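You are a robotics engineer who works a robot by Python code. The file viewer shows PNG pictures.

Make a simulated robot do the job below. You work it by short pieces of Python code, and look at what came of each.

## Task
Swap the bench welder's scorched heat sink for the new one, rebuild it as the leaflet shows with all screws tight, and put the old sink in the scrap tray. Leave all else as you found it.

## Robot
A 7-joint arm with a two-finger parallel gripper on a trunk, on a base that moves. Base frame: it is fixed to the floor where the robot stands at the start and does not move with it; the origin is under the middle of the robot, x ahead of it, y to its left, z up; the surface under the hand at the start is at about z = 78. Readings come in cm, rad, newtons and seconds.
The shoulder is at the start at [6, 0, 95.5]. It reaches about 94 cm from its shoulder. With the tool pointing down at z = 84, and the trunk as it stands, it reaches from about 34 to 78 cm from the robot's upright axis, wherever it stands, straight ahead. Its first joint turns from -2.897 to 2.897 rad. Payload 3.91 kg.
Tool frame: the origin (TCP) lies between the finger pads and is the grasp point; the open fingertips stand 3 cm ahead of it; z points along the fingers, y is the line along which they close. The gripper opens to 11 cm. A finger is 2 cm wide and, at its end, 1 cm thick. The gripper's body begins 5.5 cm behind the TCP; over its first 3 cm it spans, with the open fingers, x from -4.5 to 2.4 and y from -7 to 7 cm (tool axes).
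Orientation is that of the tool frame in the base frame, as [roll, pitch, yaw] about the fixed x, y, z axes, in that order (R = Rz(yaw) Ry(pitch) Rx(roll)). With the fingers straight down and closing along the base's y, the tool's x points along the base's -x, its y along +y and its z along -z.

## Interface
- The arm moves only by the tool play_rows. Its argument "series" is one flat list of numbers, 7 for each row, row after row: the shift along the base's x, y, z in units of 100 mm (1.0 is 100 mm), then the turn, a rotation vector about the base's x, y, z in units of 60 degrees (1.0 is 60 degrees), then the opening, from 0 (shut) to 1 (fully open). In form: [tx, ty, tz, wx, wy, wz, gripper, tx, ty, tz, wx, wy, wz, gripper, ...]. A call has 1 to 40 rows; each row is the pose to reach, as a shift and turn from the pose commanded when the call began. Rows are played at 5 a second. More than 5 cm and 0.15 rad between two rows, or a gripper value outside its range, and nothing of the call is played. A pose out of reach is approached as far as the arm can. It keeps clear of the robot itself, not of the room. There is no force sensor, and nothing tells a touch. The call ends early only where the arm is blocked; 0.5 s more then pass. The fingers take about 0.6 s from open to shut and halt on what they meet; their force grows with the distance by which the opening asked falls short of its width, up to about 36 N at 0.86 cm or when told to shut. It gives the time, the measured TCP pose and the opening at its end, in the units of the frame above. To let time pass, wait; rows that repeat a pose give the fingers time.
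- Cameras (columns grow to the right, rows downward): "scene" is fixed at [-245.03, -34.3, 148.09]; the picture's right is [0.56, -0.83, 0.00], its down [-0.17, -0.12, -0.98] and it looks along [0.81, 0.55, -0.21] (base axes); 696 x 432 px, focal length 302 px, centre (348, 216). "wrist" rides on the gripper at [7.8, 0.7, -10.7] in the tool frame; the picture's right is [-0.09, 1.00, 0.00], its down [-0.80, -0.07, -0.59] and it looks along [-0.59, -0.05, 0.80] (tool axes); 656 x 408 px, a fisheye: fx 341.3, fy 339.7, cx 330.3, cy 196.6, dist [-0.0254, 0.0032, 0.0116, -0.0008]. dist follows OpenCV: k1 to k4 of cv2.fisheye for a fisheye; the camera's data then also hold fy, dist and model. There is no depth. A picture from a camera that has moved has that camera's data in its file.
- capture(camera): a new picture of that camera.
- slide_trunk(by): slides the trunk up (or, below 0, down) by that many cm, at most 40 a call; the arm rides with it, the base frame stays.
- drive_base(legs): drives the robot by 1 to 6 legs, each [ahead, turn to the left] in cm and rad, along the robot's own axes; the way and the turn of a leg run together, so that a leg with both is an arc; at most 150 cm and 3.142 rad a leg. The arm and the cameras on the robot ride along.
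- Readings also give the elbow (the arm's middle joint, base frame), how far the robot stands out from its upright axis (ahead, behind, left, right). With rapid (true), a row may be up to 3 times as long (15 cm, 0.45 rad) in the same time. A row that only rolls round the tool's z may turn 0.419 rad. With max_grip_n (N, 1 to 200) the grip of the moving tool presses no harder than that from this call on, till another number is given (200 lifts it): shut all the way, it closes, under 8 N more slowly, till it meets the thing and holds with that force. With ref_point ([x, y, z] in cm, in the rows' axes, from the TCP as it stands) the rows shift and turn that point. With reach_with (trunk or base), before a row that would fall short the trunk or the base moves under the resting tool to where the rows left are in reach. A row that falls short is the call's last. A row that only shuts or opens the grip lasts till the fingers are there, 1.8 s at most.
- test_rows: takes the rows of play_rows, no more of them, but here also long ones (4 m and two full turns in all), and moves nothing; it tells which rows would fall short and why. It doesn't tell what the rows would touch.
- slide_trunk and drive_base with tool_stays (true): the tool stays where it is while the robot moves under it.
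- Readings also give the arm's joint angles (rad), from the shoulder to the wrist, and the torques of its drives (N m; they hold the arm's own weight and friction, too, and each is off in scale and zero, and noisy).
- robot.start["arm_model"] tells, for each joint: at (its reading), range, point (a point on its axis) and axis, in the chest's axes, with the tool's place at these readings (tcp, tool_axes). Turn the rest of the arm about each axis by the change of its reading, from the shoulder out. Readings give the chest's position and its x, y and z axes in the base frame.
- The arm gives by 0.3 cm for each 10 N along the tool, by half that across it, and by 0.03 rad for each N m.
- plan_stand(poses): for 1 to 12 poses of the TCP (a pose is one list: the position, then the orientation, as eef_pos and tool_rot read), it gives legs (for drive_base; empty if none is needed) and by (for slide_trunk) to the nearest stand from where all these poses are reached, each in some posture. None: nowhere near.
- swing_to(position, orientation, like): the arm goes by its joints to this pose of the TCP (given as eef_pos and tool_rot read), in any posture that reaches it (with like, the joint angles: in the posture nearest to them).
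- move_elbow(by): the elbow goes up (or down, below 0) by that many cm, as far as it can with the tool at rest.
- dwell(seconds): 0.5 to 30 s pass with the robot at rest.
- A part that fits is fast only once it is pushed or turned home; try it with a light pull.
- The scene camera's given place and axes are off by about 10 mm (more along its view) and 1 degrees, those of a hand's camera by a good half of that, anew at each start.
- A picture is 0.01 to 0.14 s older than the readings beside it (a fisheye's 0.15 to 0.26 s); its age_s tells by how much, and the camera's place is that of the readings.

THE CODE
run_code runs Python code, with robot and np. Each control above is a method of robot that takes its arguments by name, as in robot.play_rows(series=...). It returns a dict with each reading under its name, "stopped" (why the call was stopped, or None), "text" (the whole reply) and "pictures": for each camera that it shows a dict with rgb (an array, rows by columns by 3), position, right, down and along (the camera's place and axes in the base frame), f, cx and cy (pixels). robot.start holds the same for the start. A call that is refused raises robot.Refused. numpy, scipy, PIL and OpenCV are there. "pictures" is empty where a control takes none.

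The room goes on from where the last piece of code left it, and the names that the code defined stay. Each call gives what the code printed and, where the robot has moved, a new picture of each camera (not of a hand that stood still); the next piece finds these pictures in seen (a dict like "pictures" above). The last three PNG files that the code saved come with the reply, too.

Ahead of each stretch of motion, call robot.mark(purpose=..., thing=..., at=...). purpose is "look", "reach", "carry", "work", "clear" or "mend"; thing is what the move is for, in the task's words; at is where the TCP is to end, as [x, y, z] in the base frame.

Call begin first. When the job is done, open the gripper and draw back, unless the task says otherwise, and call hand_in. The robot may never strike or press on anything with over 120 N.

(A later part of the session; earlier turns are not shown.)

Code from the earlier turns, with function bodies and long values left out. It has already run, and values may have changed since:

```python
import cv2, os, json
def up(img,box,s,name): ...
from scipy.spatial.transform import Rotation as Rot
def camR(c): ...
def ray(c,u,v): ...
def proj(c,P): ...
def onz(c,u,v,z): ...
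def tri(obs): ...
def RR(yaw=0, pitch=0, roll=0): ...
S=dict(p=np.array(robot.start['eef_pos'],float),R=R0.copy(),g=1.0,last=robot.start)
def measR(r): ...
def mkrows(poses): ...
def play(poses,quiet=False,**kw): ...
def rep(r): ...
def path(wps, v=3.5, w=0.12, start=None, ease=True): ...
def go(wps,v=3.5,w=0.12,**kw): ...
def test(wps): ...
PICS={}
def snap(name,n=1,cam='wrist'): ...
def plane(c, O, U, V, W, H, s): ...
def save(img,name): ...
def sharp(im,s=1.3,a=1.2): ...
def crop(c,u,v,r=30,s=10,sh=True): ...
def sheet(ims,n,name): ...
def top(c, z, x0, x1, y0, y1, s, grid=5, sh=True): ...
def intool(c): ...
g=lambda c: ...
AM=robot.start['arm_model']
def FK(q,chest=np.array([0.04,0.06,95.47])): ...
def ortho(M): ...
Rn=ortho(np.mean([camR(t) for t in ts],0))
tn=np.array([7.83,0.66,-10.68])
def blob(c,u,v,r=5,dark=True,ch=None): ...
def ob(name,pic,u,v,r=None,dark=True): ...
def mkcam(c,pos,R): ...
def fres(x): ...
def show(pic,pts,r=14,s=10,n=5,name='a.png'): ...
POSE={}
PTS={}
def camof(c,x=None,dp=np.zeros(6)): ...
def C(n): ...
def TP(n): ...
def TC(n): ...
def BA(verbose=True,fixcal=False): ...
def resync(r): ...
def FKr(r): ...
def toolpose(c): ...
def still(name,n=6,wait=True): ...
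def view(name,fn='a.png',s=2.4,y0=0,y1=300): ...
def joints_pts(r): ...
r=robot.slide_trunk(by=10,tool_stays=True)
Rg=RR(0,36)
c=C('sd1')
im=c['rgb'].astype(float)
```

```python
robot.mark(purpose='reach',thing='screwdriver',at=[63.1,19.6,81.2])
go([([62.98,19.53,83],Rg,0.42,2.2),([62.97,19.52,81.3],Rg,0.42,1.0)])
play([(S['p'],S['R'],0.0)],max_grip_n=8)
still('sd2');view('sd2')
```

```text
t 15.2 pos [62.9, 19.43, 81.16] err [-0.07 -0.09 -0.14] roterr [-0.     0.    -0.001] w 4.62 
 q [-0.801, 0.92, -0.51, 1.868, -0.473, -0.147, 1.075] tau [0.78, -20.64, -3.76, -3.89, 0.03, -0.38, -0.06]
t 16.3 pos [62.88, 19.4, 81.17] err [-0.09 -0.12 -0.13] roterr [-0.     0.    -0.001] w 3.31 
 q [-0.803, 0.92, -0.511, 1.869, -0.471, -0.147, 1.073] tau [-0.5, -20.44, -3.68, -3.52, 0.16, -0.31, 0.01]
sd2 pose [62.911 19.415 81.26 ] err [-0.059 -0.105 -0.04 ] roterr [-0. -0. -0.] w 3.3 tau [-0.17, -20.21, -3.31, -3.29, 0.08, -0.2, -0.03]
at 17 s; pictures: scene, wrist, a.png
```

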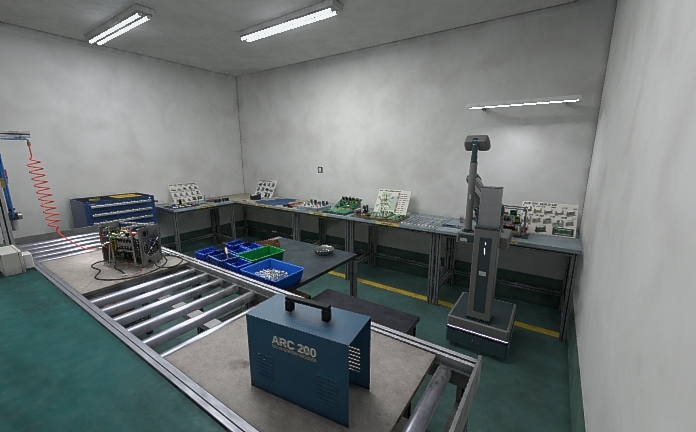

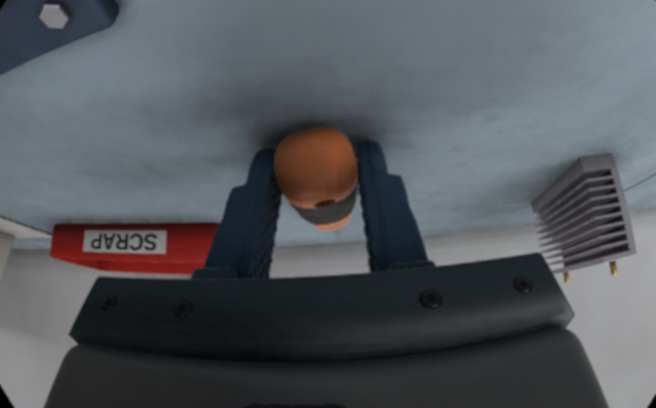

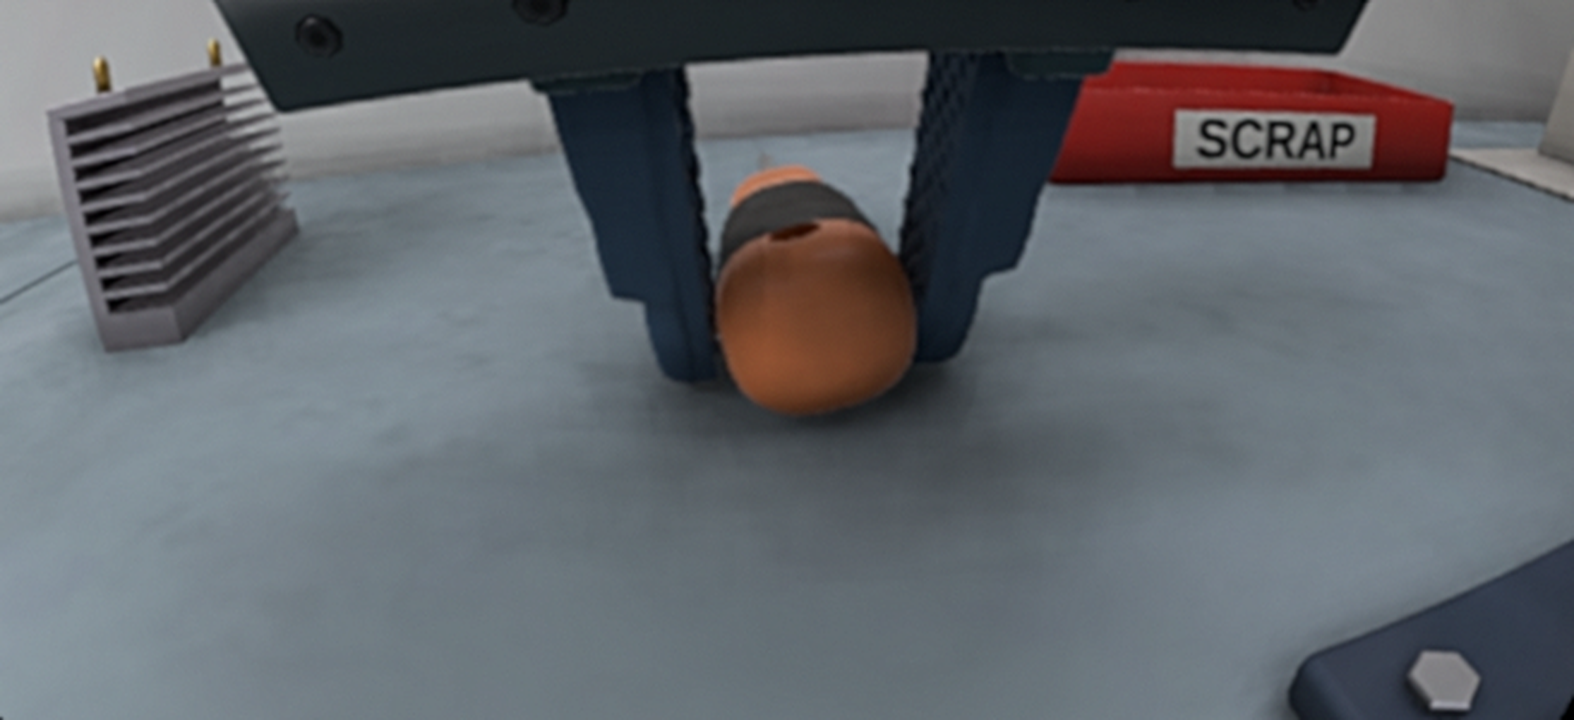

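```python
robot.mark(purpose='carry',thing='screwdriver',at=[64,21,92])
go([([63.3,19.6,84],Rg,0,1.5),([64,21,92],Rg,0,2.8)])
still('sd3');view('sd3')
```

```text
t 18.3 pos [64.04, 21.13, 91.89] err [ 0.04  0.13 -0.11] roterr [-0.002  0.002 -0.002] w 3.25 
 q [-0.691, 0.672, -0.346, 1.827, -0.527, 0.122, 0.984] tau [-0.09, -20.8, -2.47, -5.38, -0.08, -0.52, 0.0]
sd3 pose [64.057 21.075 91.916] err [ 0.057  0.075 -0.084] roterr [ 0.     0.002 -0.001] w 3.26 tau [-0.45, -20.22, -2.18, -5.76, -0.07, -0.48, 0.06]
at 19 s; pictures: scene, wrist, a.png
```

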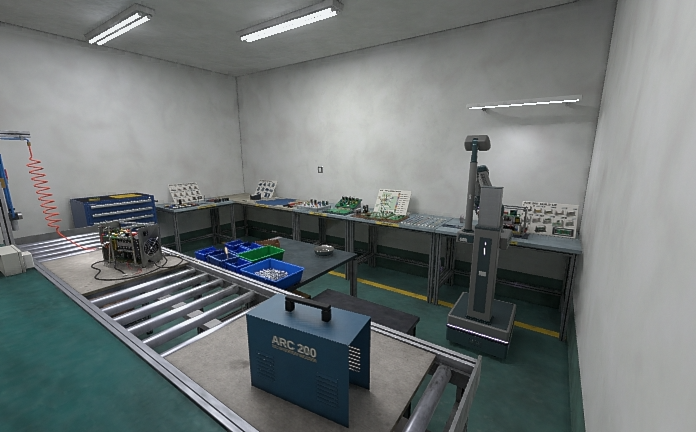

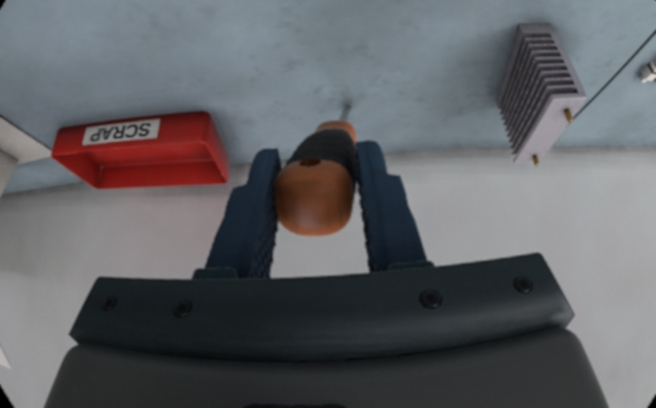

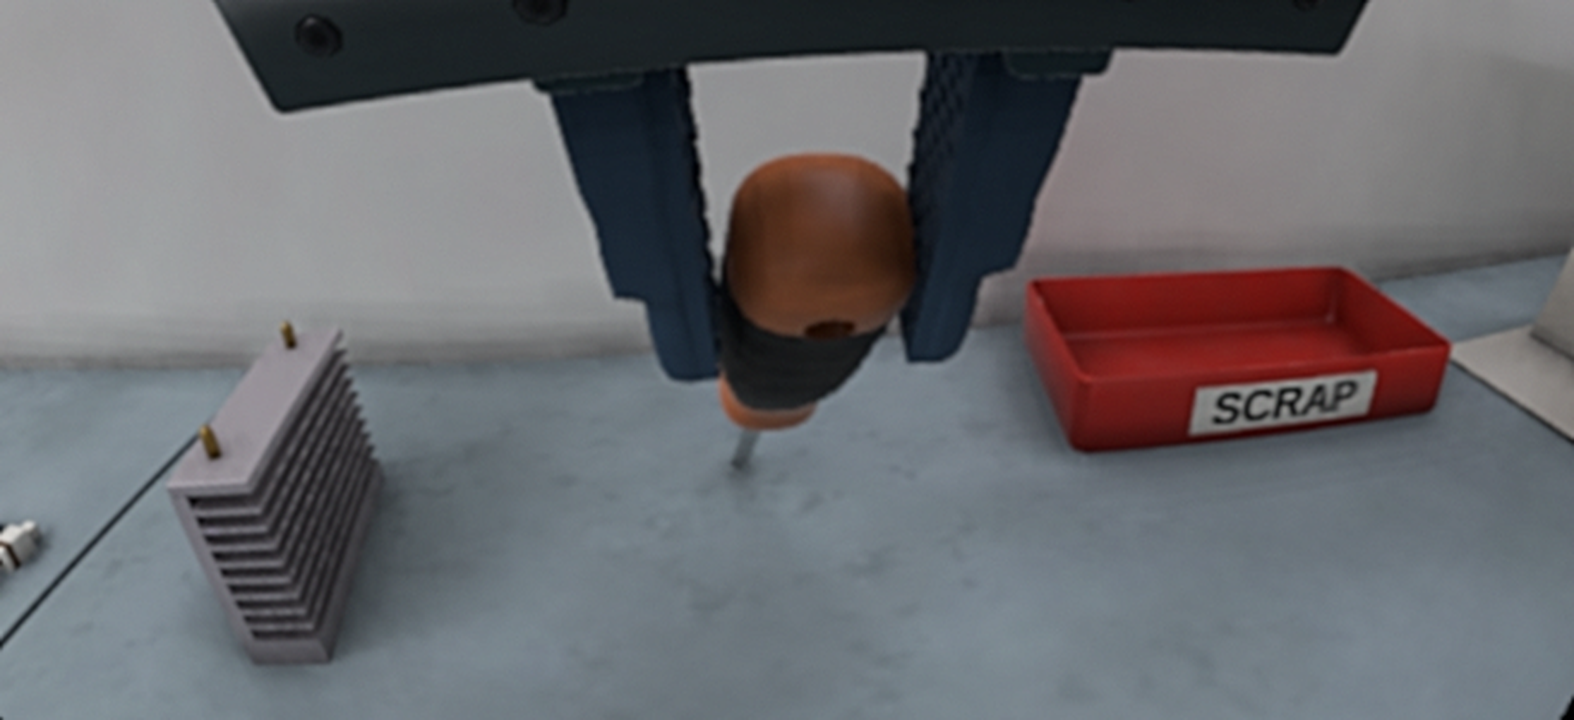

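```python
c=C('sd3');P,R=TP('sd3')
show(None,[('sd3',346,108),('sd3',310,162),('sd2',324,203)],r=20,n=3)
tipw=onz(c,347.5,104.5,78.2);print(tipw,R.T@(tipw-P))
def axpt(n,u,v,y=0):
    t=TC(n);d=ray(t,u,v);return t['position'],d
t=TC('sd3')
o=sharp(PICS['sd3']['rgb']).copy();o=cv2.resize(o,None,fx=4,fy=4,interpolation=cv2.INTER_CUBIC)
for z in range(-3,22,1):
    uv=(proj(t,[0,0,z])+.5)*4;cv2.circle(o,tuple(int(a) for a in uv),2,(0,255,0),-1)
save(o[200:1100,900:1700],'b.png')
```

```text
[78.52  23.105 78.2  ] [-3.678  2.038 19.589]
at 19 s; pictures: a.png, b.png
```

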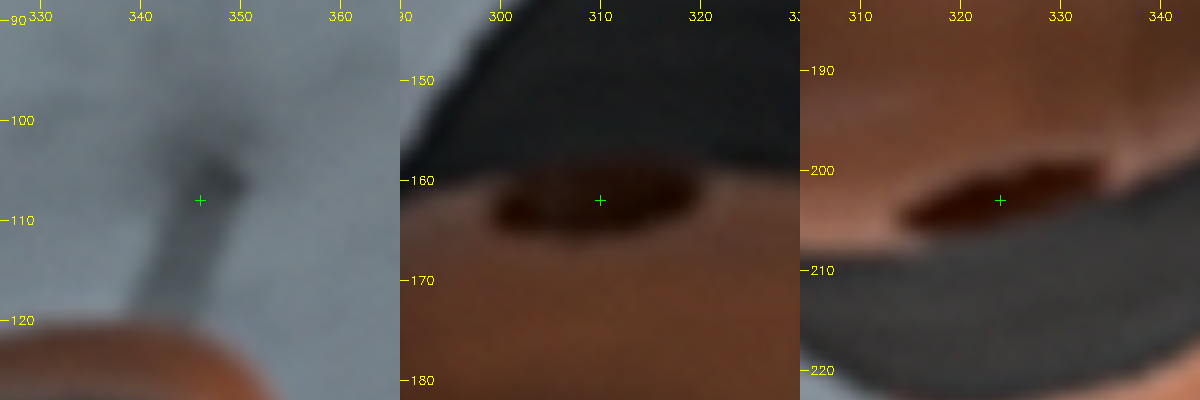

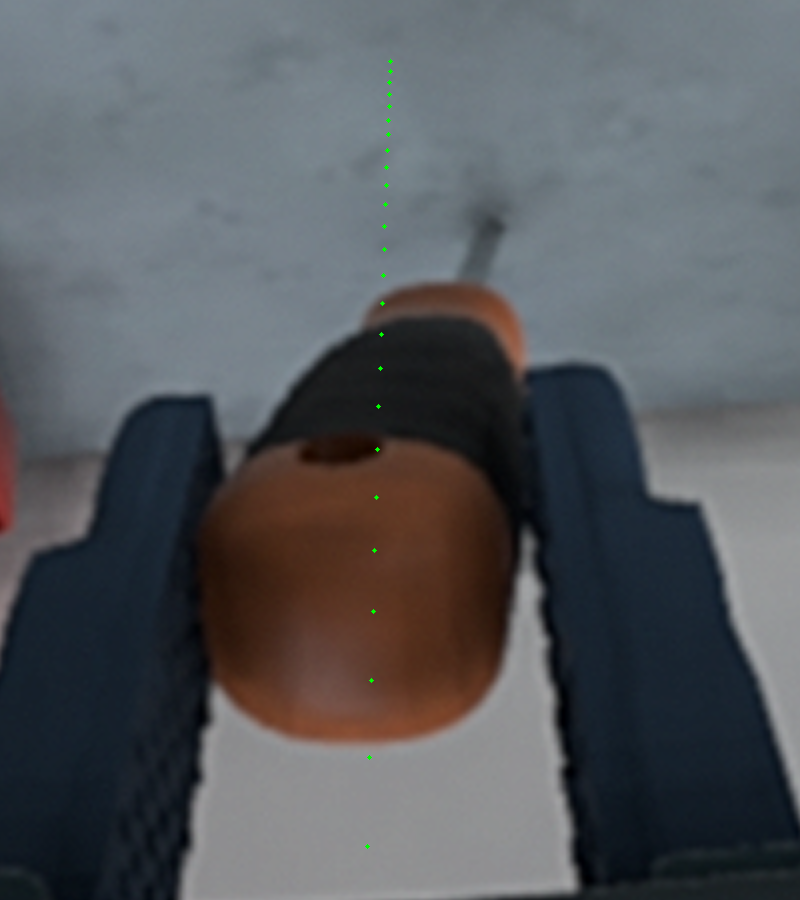

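```python
robot.mark(purpose='carry',thing='screwdriver',at=[60,25,99])
go([([63,22.5,97.5],RR(0,24),0),([60,25,99],RR(0,0),0)],v=2.0,w=0.09)
still('sd4');view('sd4')
def overlay(n,name='b.png',box=(900,100,1700,1000),pts=None):
    t=TC(n);o=cv2.resize(sharp(PICS[n]['rgb']),None,fx=4,fy=4,interpolation=cv2.INTER_CUBIC)
    for z in range(-3,22,1):
        uv=(proj(t,[0,0,z])+.5)*4;cv2.circle(o,tuple(int(a) for a in uv),3 if z%5==0 else 1,(0,255,0),-1)
    save(o[box[1]:box[3],box[0]:box[2]],name)
overlay('sd4')
```

```text
t 20.8 pos [59.88, 25.12, 98.86] err [-0.12  0.12 -0.14] roterr [-0.002 -0.003  0.002] w 3.23 
 q [-0.284, 0.693, 0.244, 1.384, -0.18, 1.084, 0.557] tau [0.85, -22.81, 1.82, -6.71, 0.05, 0.13, -0.02]
sd4 pose [60.033 25.044 98.863] err [ 0.033  0.044 -0.137] roterr [-0.001 -0.     0.001] w 3.21 tau [-0.08, -22.22, 2.07, -6.89, -0.01, 0.02, 0.0]
at 21 s; pictures: scene, wrist, a.png, b.png
```

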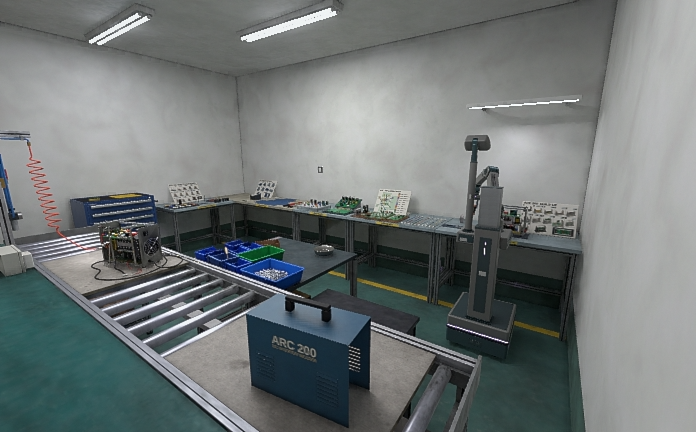

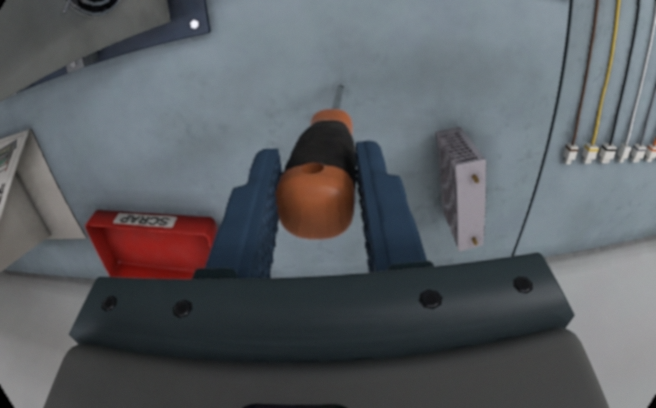

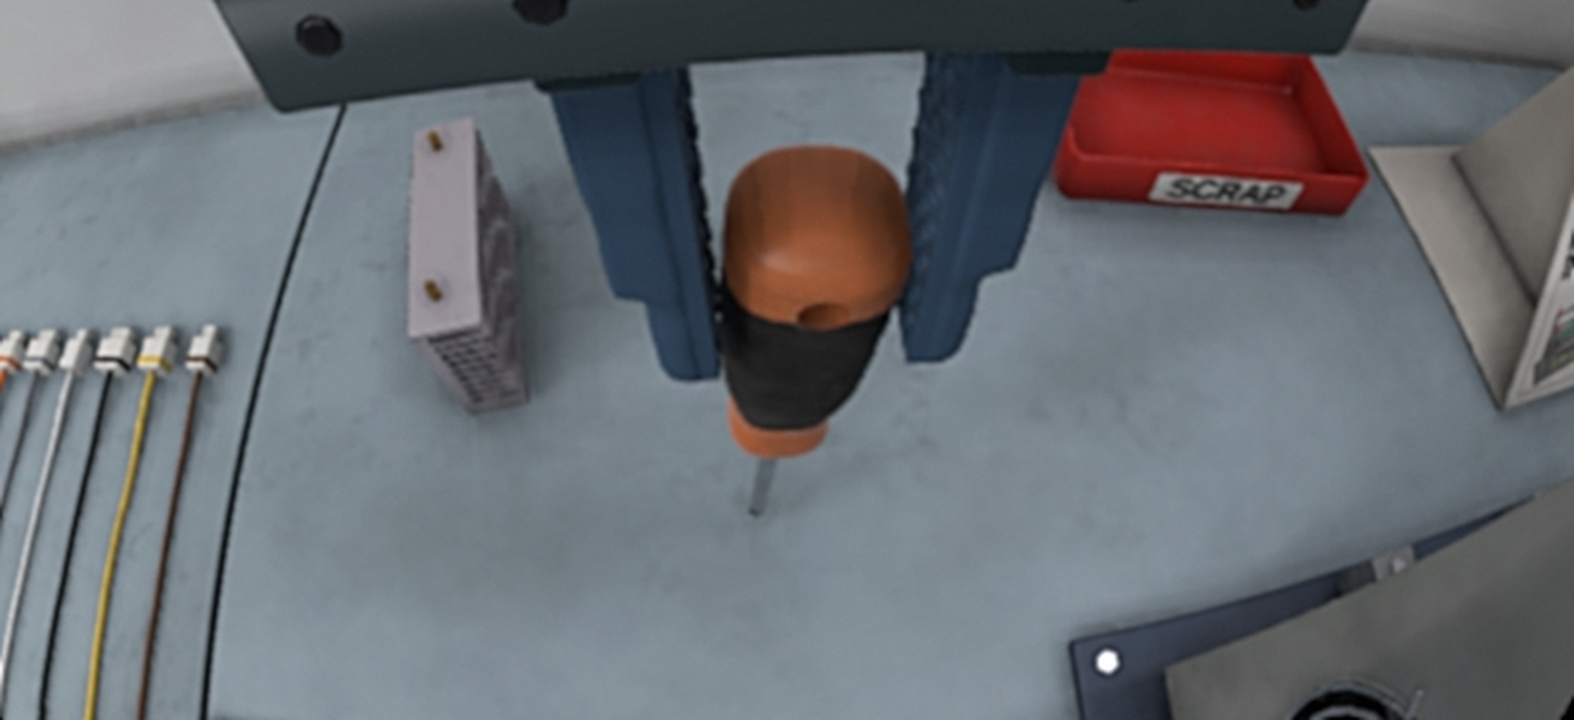

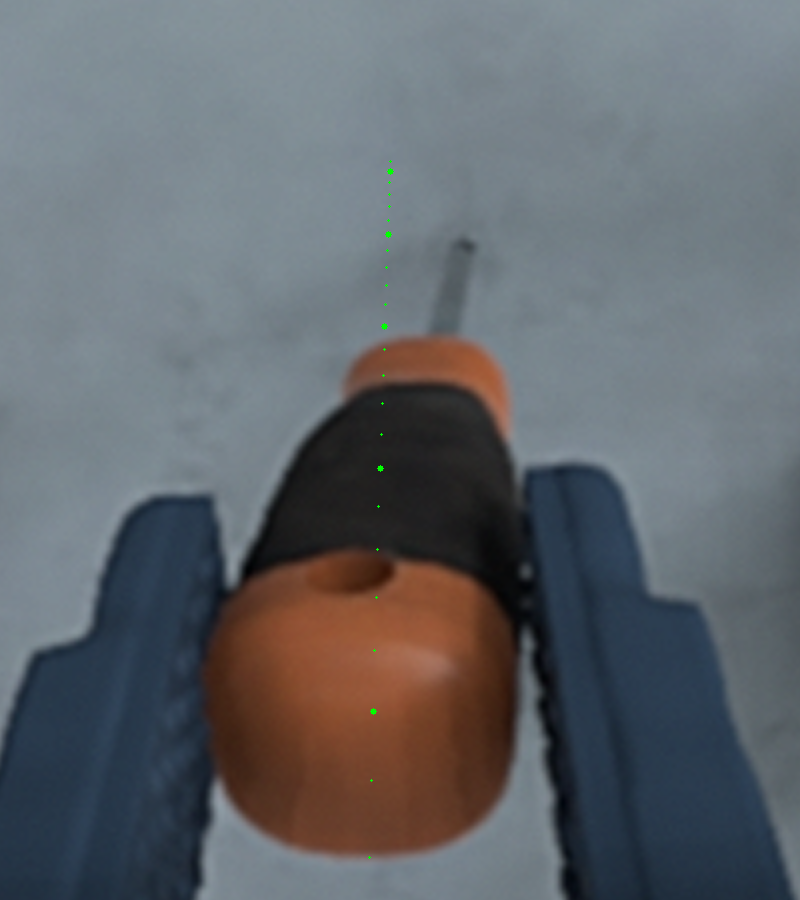

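```python
def tipt(n,u,v,z):
    t=TC(n);d=ray(t,u,v);return t['position']+d*(z-t['position'][2])/d[2]
P,R=TP('sd4');tt=tipt('sd4',341.3,85.5,19.85);tw=P+R@tt;print(tt,tw)
robot.mark(purpose='work',thing='screwdriver',at=[tw[0],tw[1],94.8])
e=P-S['p']
go([([60,25,97.7],None,0,0.7),([tw[0]-e[0],tw[1]-e[1],95.6],None,0,0.6),([tw[0]-e[0],tw[1]-e[1],94.9],None,0,0.5)],max_grip_n=4)
still('sd5');overlay('sd5')
```

```text
[-1.845  1.593 19.85 ] [61.885 26.612 79.012]
t 23.8 pos [61.9, 26.54, 95.17] err [ 0.048 -0.028  0.27 ] roterr [ 0.001 -0.004 -0.   ] w 3.22 
 q [-0.309, 0.796, 0.23, 1.306, -0.19, 1.058, 0.564] tau [0.58, -19.67, 1.55, -4.68, -0.09, 0.1, -0.03]
sd5 pose [61.851 26.538 95.11 ] err [-0.001 -0.03   0.21 ] roterr [-0.    -0.003  0.   ] w 3.18 tau [0.17, -20.37, 1.5, -4.87, -0.12, 0.21, -0.01]
at 24 s; pictures: scene, wrist, b.png
```

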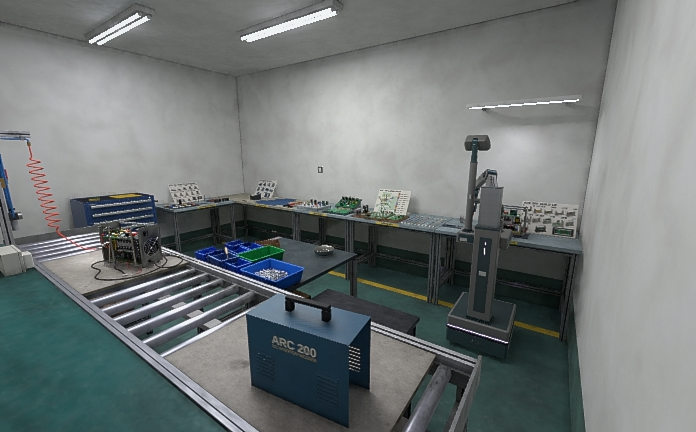

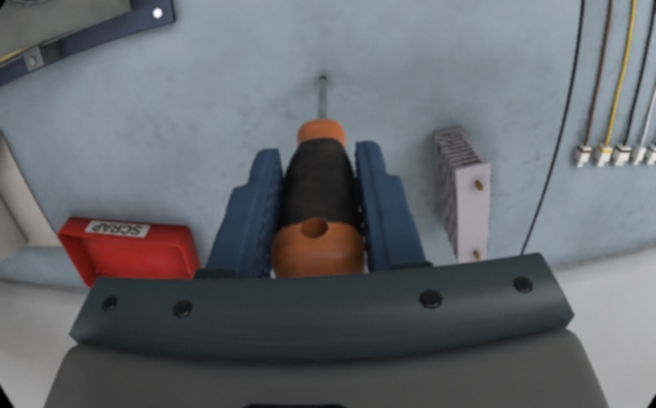

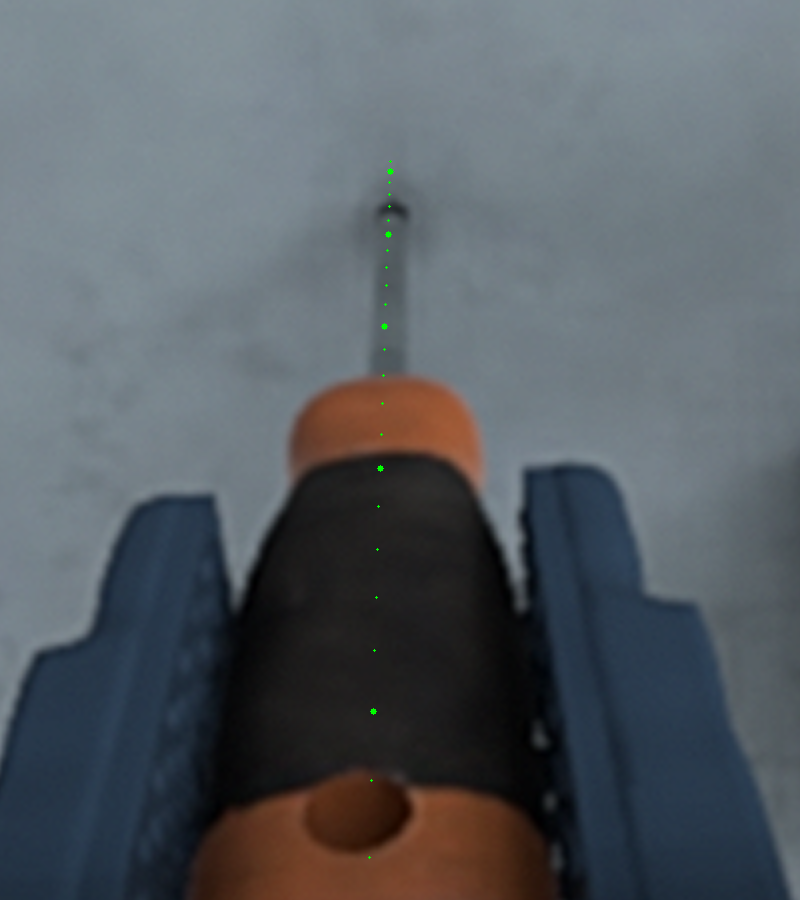

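```python
play([(S['p']+[0,0,0.15],S['R'],0)]*2,max_grip_n=200)
still('sd6');overlay('sd6')
P,R=TP('sd6');L=P[2]-78;print(L)
show(None,[('sd6',322,78),('sd6',314,227),('sd6',321,125)],r=20,n=3)
print(tipt('sd6',322.6,77,L),tipt('sd6',314,227.5,L-19.03))
```

```text
t 24.7 pos [61.9, 26.54, 95.14] err [ 0.048 -0.028  0.09 ] roterr [ 0.001 -0.004 -0.   ] w 3.12 
 q [-0.307, 0.796, 0.23, 1.307, -0.19, 1.056, 0.564] tau [0.18, -22.73, 1.87, -6.21, -0.06, 0.09, -0.01]
sd6 pose [61.87  26.547 95.133] err [ 0.018 -0.022  0.083] roterr [ 0.    -0.004  0.   ] w 3.13 tau [0.03, -22.87, 1.74, -6.71, -0.01, 0.06, 0.02]
17.13311261677653
[-0.114  0.057 17.133] [ 0.421 -0.051 -1.897]
at 25 s; pictures: scene, wrist, b.png, a.png
```

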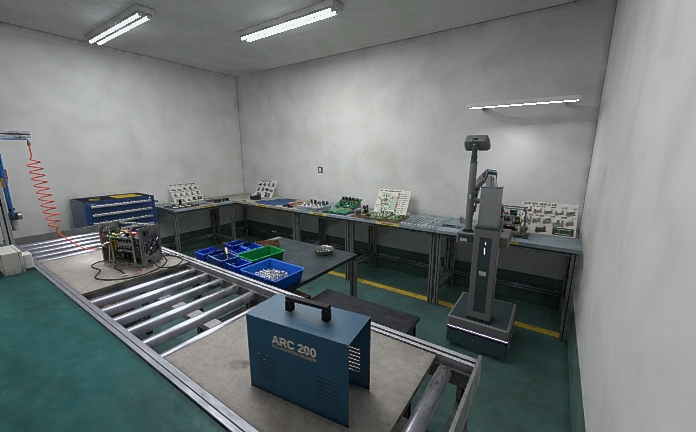

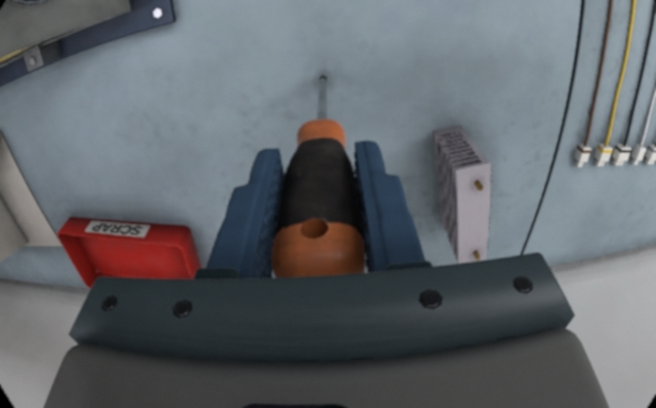

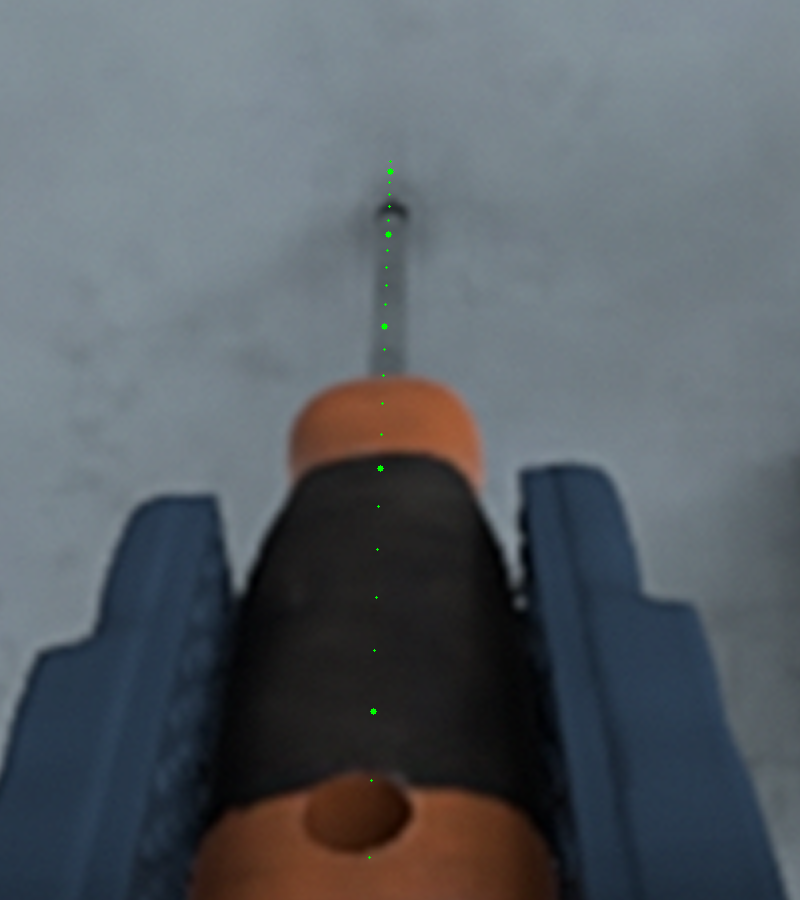

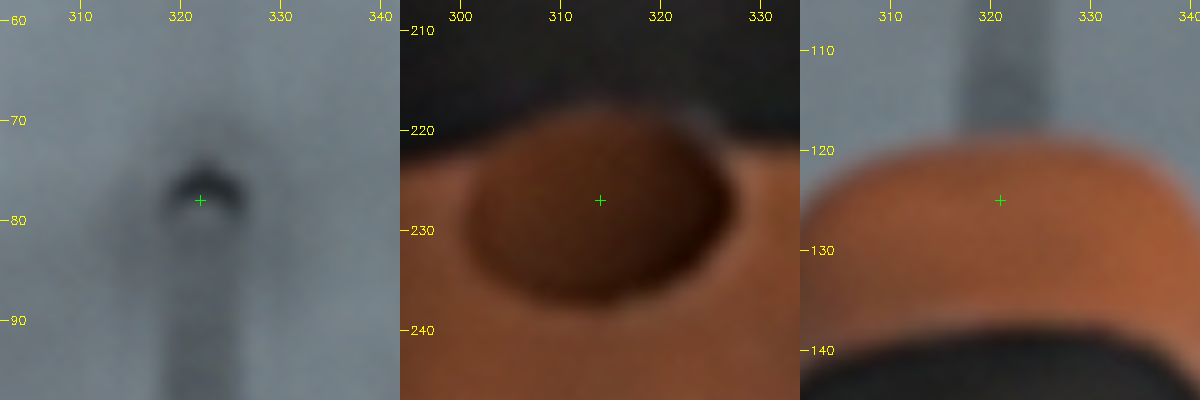

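```python
robot.mark(purpose='carry',thing='screwdriver',at=[51.8,16.5,100.3])
go([([60.5,26,98.5],RR(-10),0),([51.8,16.5,100.3],RR(-90),0)],v=2.5,w=0.14)
still('pl1');view('pl1');overlay('pl1')
```

```text
t 28.2 pos [51.64, 16.49, 100.22] err [-0.16 -0.01 -0.08] roterr [-0.003  0.008 -0.001] w 3.13 
 q [-0.452, 0.412, -0.134, 1.812, 0.066, 0.93, 1.861] tau [-0.47, -17.83, 0.04, -6.69, -0.08, 0.11, 0.0]
pl1 pose [ 51.672  16.466 100.272] err [-0.128 -0.034 -0.028] roterr [-0.002  0.007  0.001] w 3.13 tau [0.2, -17.3, -0.02, -6.75, 0.0, 0.01, -0.05]
at 29 s; pictures: scene, wrist, a.png, b.png
```

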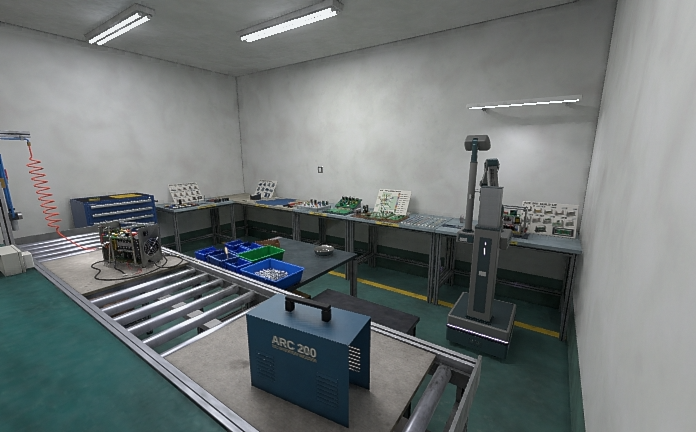

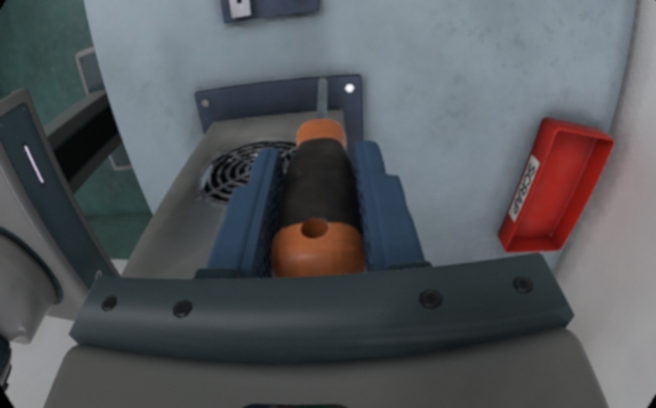

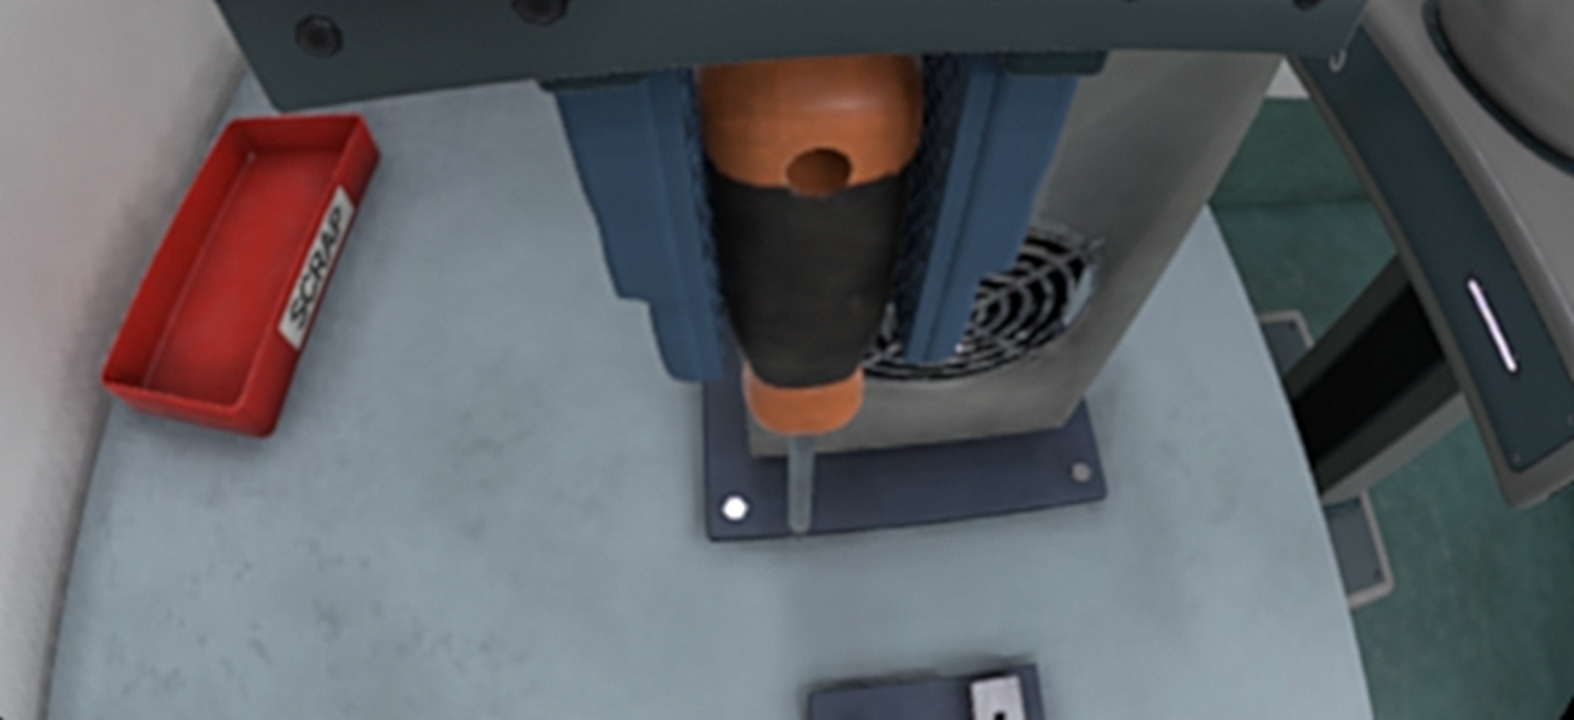

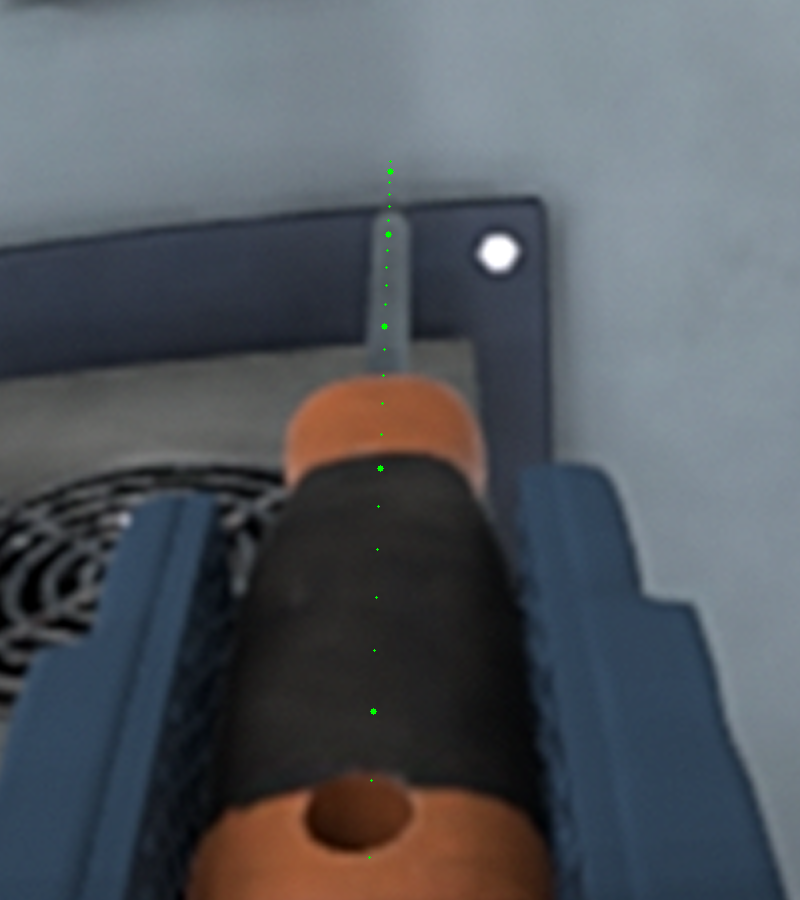

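```python
def auto(name,pic,r=5,dark=True,P=None):
    uv=proj(C(pic),PTS[name] if P is None else P);o=ob(name,pic,uv[0],uv[1],r,dark);print(name,pic,np.round(uv,1),np.array(o));return o
auto('boltC','pl1',7,False);auto('boltD','pl1',7,False);auto('boltC','sd4',7,False);auto('boltC','sd6',7,False)
for pic in('sd3','sd4','sd6','sd2'):
    for n in('np1','np2'): print(n,pic,proj(C(pic),PTS[n]))
show(None,[('pl1',343,110),('pl1',213,122),('pad1b',88,64),('pad1b',126,188),('w0',487,44),('ov1',278,27),('ov1',243,100),('w0',598,109),('w0',564,236),('pl1',240,3),
 ('sd3',569,115),('sd3',535,159),('sd4',475,178),('sd4',475,240),('sd6',479,184),('sd6',477,255),('sd2',614,267),('sd2',567,277),('sd2',53,15),('pl1',349,88)])
```

```text
boltC pl1 [351.5  85.9] [349.17  87.67]
boltD pl1 [206.2 100.6] [204.68 102.68]
boltC sd4 [193.8  23. ] [193.93  23.8 ]
boltC sd6 [157.   12.4] [157.06  12.64]
np1 sd3 [568.046 113.135]
np2 sd3 [535.76 158.65]
np1 sd4 [474.929 177.851]
np2 sd4 [474.603 240.891]
np1 sd6 [477.616 184.964]
np2 sd6 [476.14 255.04]
np1 sd2 [612.561 267.736]
np2 sd2 [566.044 276.976]
at 29 s; pictures: a.png
```

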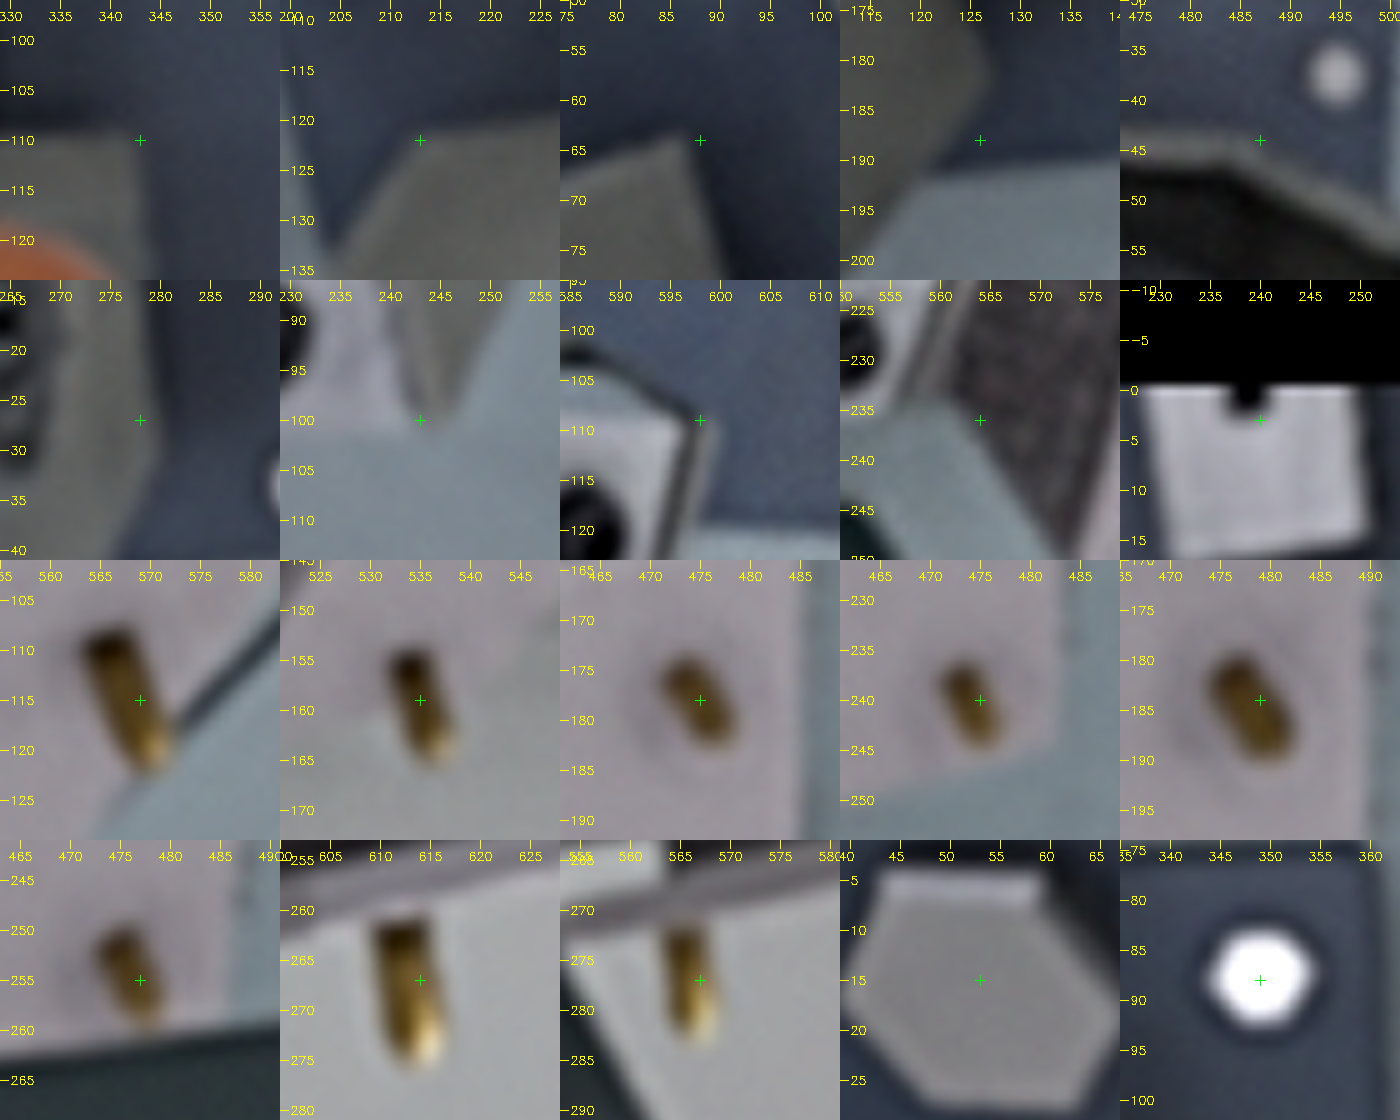

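```python
ob('np1','sd3',568,114.8);ob('np2','sd3',535.3,159.6);ob('np1','sd4',474.9,177.9);ob('np2','sd4',474.2,240.5);ob('np1','sd6',478.1,184.8);ob('np2','sd6',476.2,254.8)
ob('boltC','sd2',53,17.8)
ob('epFb','pl1',342.9,109);ob('epFb','pad1b',126,181.5);ob('epFb','ov1',280.3,30)
ob('epNb','pl1',212.6,122);ob('epNb','pad1b',86.3,63.3);ob('epNb','w0',487.5,43.5)
ob('epFt','ov1',245.3,101);ob('epFt','w0',557,234.7)
BA();print(POSE)
print(onz(C('w0'),599.6,109.5,102.7),onz(C('w0'),184.6,138.9,102.83),onz(C('w0'),586.1,120.6,102.83))
```

```text
cal [-0.155  0.286  0.376 -0.015  0.008 -0.01  -0.033 -0.091  0.08 ] sd [0.046 0.024 0.07  0.001 0.002 0.001] cost 39.27328831717214 73
h2 [44.76  27.717 79.422] [0.055 0.046 0.115] {}
h3 [44.79  31.701 79.428] [0.057 0.045 0.127] {}
h4 [44.79  35.692 79.419] [0.06  0.05  0.141] {}
boltD [39.39  14.119 79.124] [0.051 0.052 0.093] {}
boltA [50.713 49.52  78.821] [0.088 0.128 0.194] {}
boltB [44.078 49.555 78.793] [0.076 0.149 0.224] {}
boltC [53.964 14.011 79.097] [0.048 0.049 0.087] {}
sFL [ 52.215  10.979 102.973] [0.082 0.063 0.099] {}
sFR [ 52.165 -18.547 102.889] [0.18  0.098 0.187] {}
hole [63.278 19.943 81.275] [0.091 0.037 0.094] {}
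np1 [68.536 37.853 85.548] [0.059 0.056 0.075] {'ov1': [0.9, -0.3]}
np2 [76.385 39.314 85.555] [0.087 0.069 0.079] {}
nb1 [67.591 36.098 77.946] [0.087 0.063 0.096] {}
nb2 [67.026 38.842 78.044] [0.083 0.07  0.097] {}
nt1 [67.055 38.901 84.925] [0.085 0.09  0.082] {}
nt2 [67.362 35.856 84.977] [0.082 0.075 0.078] {}
epFb [53.067 12.227 80.198] [0.063 0.062 0.132] {'pl1': [-0.8, 0.3], 'pad1b': [1.3, 0.2]}
epNb [40.176 12.376 80.285] [0.051 0.055 0.094] {}
epFt [ 53.174  12.241 102.925] [0.086 0.068 0.101] {}
{'leaf1': array([-0.059,  0.006, -0.062, -0.001,  0.001,  0.001]), 'ov1': array([-0.097, -0.189,  0.094, -0.005,  0.   , -0.001]), 'pad1b': array([ 0.049,  0.017,  0.027,  0.   , -0.001,  0.001]), 'w0': array([ 0.02 , -0.009,  0.003, -0.   , -0.001,  0.001]), 'sd1': array([-0.023, -0.015,  0.007,  0.   ,  0.   ,  0.   ]), 'pl1': array([-0.005,  0.014, -0.005,  0.   , -0.   , -0.001]), 'sd2': array([ 0.03 ,  0.02 , -0.005,  0.   , -0.   , -0.   ]), 'sd3': array([-0.023,  0.   , -0.043, -0.001,  0.   ,  0.   ]), 'sd4': array([-0.029, -0.002,  0.022,  0.   ,  0.   , -0.001]), 'sd6': array([-0.007, -0.019, -0.01 , -0.   ,  0.   , -0.001])}
[ 40.303  12.59  102.7  ] [ 41.095 -18.488 102.83 ] [ 41.264  11.194 102.83 ]
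at 29 s; pictures: none, as the robot has not moved
```

```python
robot.mark(purpose='work',thing='screwdriver',at=[51.7,13.8,100.3])
go([([51.8,15.3,100.3],None,0,0.6),([51.8,13.8,100.3],None,0,0.35)],max_grip_n=3)
still('pl2');overlay('pl2')
show(None,[('pl2',322,78),('pl2',314,205),('pl2',321,115)],r=25,n=3,s=8)
```

```text
t 30.4 pos [51.74, 14.33, 100.32] err [-0.06  0.53  0.02] roterr [0.005 0.001 0.004] w 3.21 
 q [-0.41, 0.391, -0.143, 1.843, 0.075, 0.909, 1.801] tau [4.19, -16.85, -3.33, -5.7, -1.21, 0.25, -0.12]
pl2 pose [ 51.726  14.173 100.337] err [-0.074  0.373  0.037] roterr [ 0.005 -0.     0.003] w 3.22 tau [3.6, -16.36, -4.12, -6.0, -1.38, 0.18, 0.01]
at 31 s; pictures: scene, wrist, b.png, a.png
```

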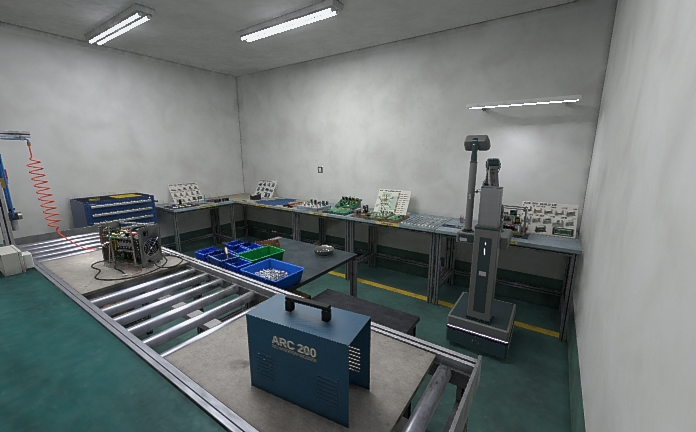

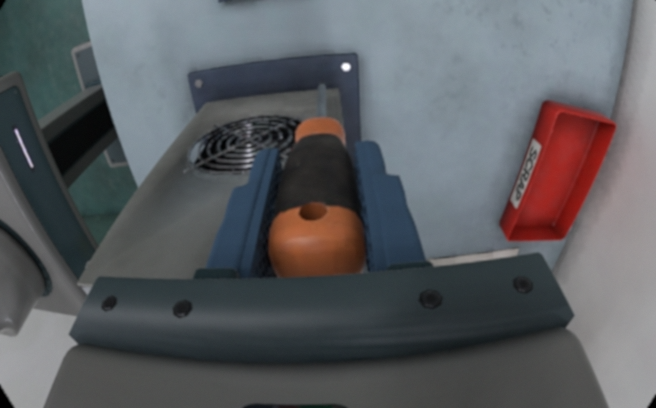

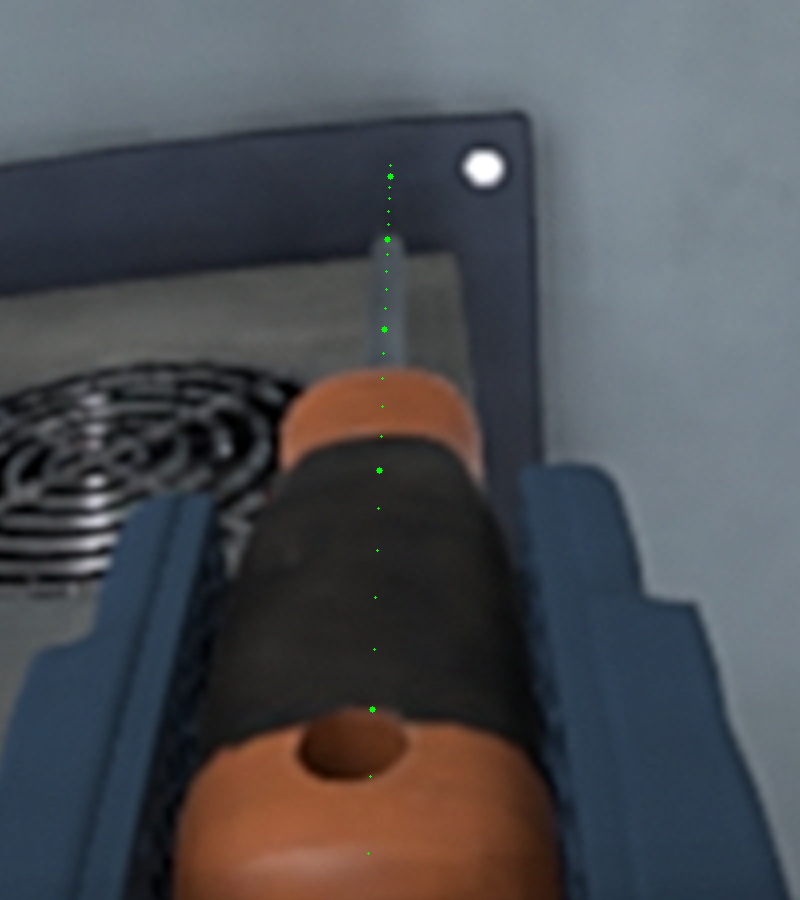

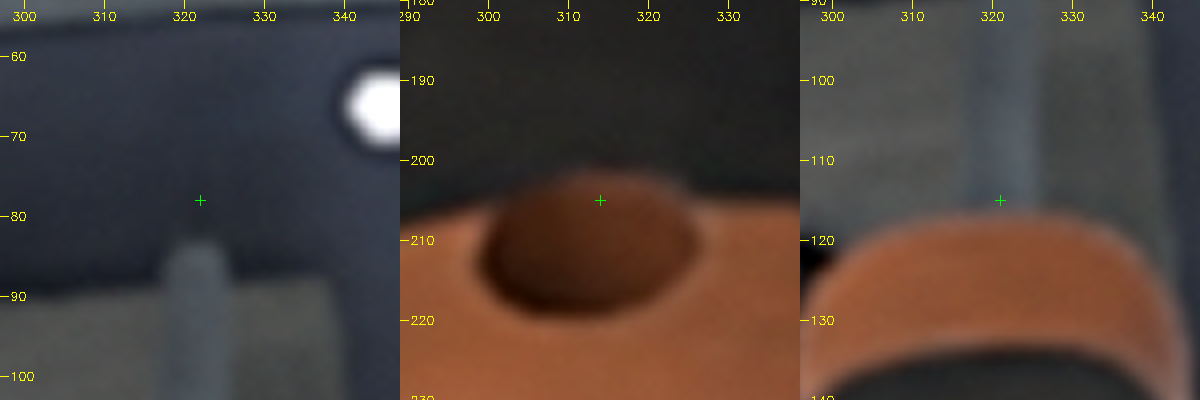

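```python
def wrench(r,tau0=None):
    # rough force/torque at the TCP from the drives' torques, against a free-air reading tau0
    q=r['joint angles'];R=np.eye(3);t=np.zeros(3);P,_=FK(q,np.zeros(3));J=[]
    for i in range(7):
        a=np.array(AM['axis'][i]);a=a/np.linalg.norm(a);p_=np.array(AM['point'][i])
        aw=R@a;pw=R@p_+t;J.append(np.r_[np.cross(aw,(P-pw)/100),aw])
        Ri=Rot.from_rotvec(a*(q[i]-AM['at'][i])).as_matrix();t=t+R@(p_-Ri@p_);R=R@Ri
    J=np.array(J);d=np.array(r['joint torques'])-tau0
    W=1/np.array([.5,.7,.4,.4,.1,.1,.05])
    return np.linalg.lstsq(np.vstack([J*W[:,None],np.diag([.01,.01,.01,.3,.3,.3])]),np.r_[d*W,np.zeros(6)],rcond=None)[0]
for n,h,tp in[('sd6',(314,227.5),(322.5,77)),('pl2',(312.6,210.6),(321.3,84.5))]:
    print(n,tipt(n,*h,-1.9),tipt(n,*tp,17.1))
print(wrench(S['last'],np.array([0.2,-17.3,-0.02,-6.75,0,0.01,-0.05])))
```

```text
sd6 [ 0.379 -0.052 -1.9  ] [-0.003  0.061 17.1  ]
pl2 [ 1.087 -0.02  -1.9  ] [-0.655 -0.095 17.1  ]
[ 2.125 -7.622 -1.199 -0.235  0.182 -0.061]
at 31 s; pictures: none, as the robot has not moved
```

```python
go([([51.8,13.33,100.3],None,0,0.16)],max_grip_n=3)
still('pl3');overlay('pl3')
show(None,[('pl3',322,78),('pl3',314,200),('pl3',321,115)],r=25,n=3,s=8)
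```

```text
t 31.7 pos [51.78, 13.71, 100.35] err [-0.02  0.38  0.05] roterr [0.005 0.001 0.001] w 3.22 
 q [-0.401, 0.387, -0.143, 1.848, 0.077, 0.909, 1.791] tau [3.44, -16.57, -3.75, -5.68, -1.46, 0.08, 0.02]
pl3 pose [ 51.731  13.641 100.351] err [-0.069  0.311  0.051] roterr [ 0.004 -0.001  0.002] w 3.21 tau [3.69, -16.46, -3.66, -5.72, -1.18, 0.1, -0.04]
at 32 s; pictures: scene, wrist, b.png, a.png
```

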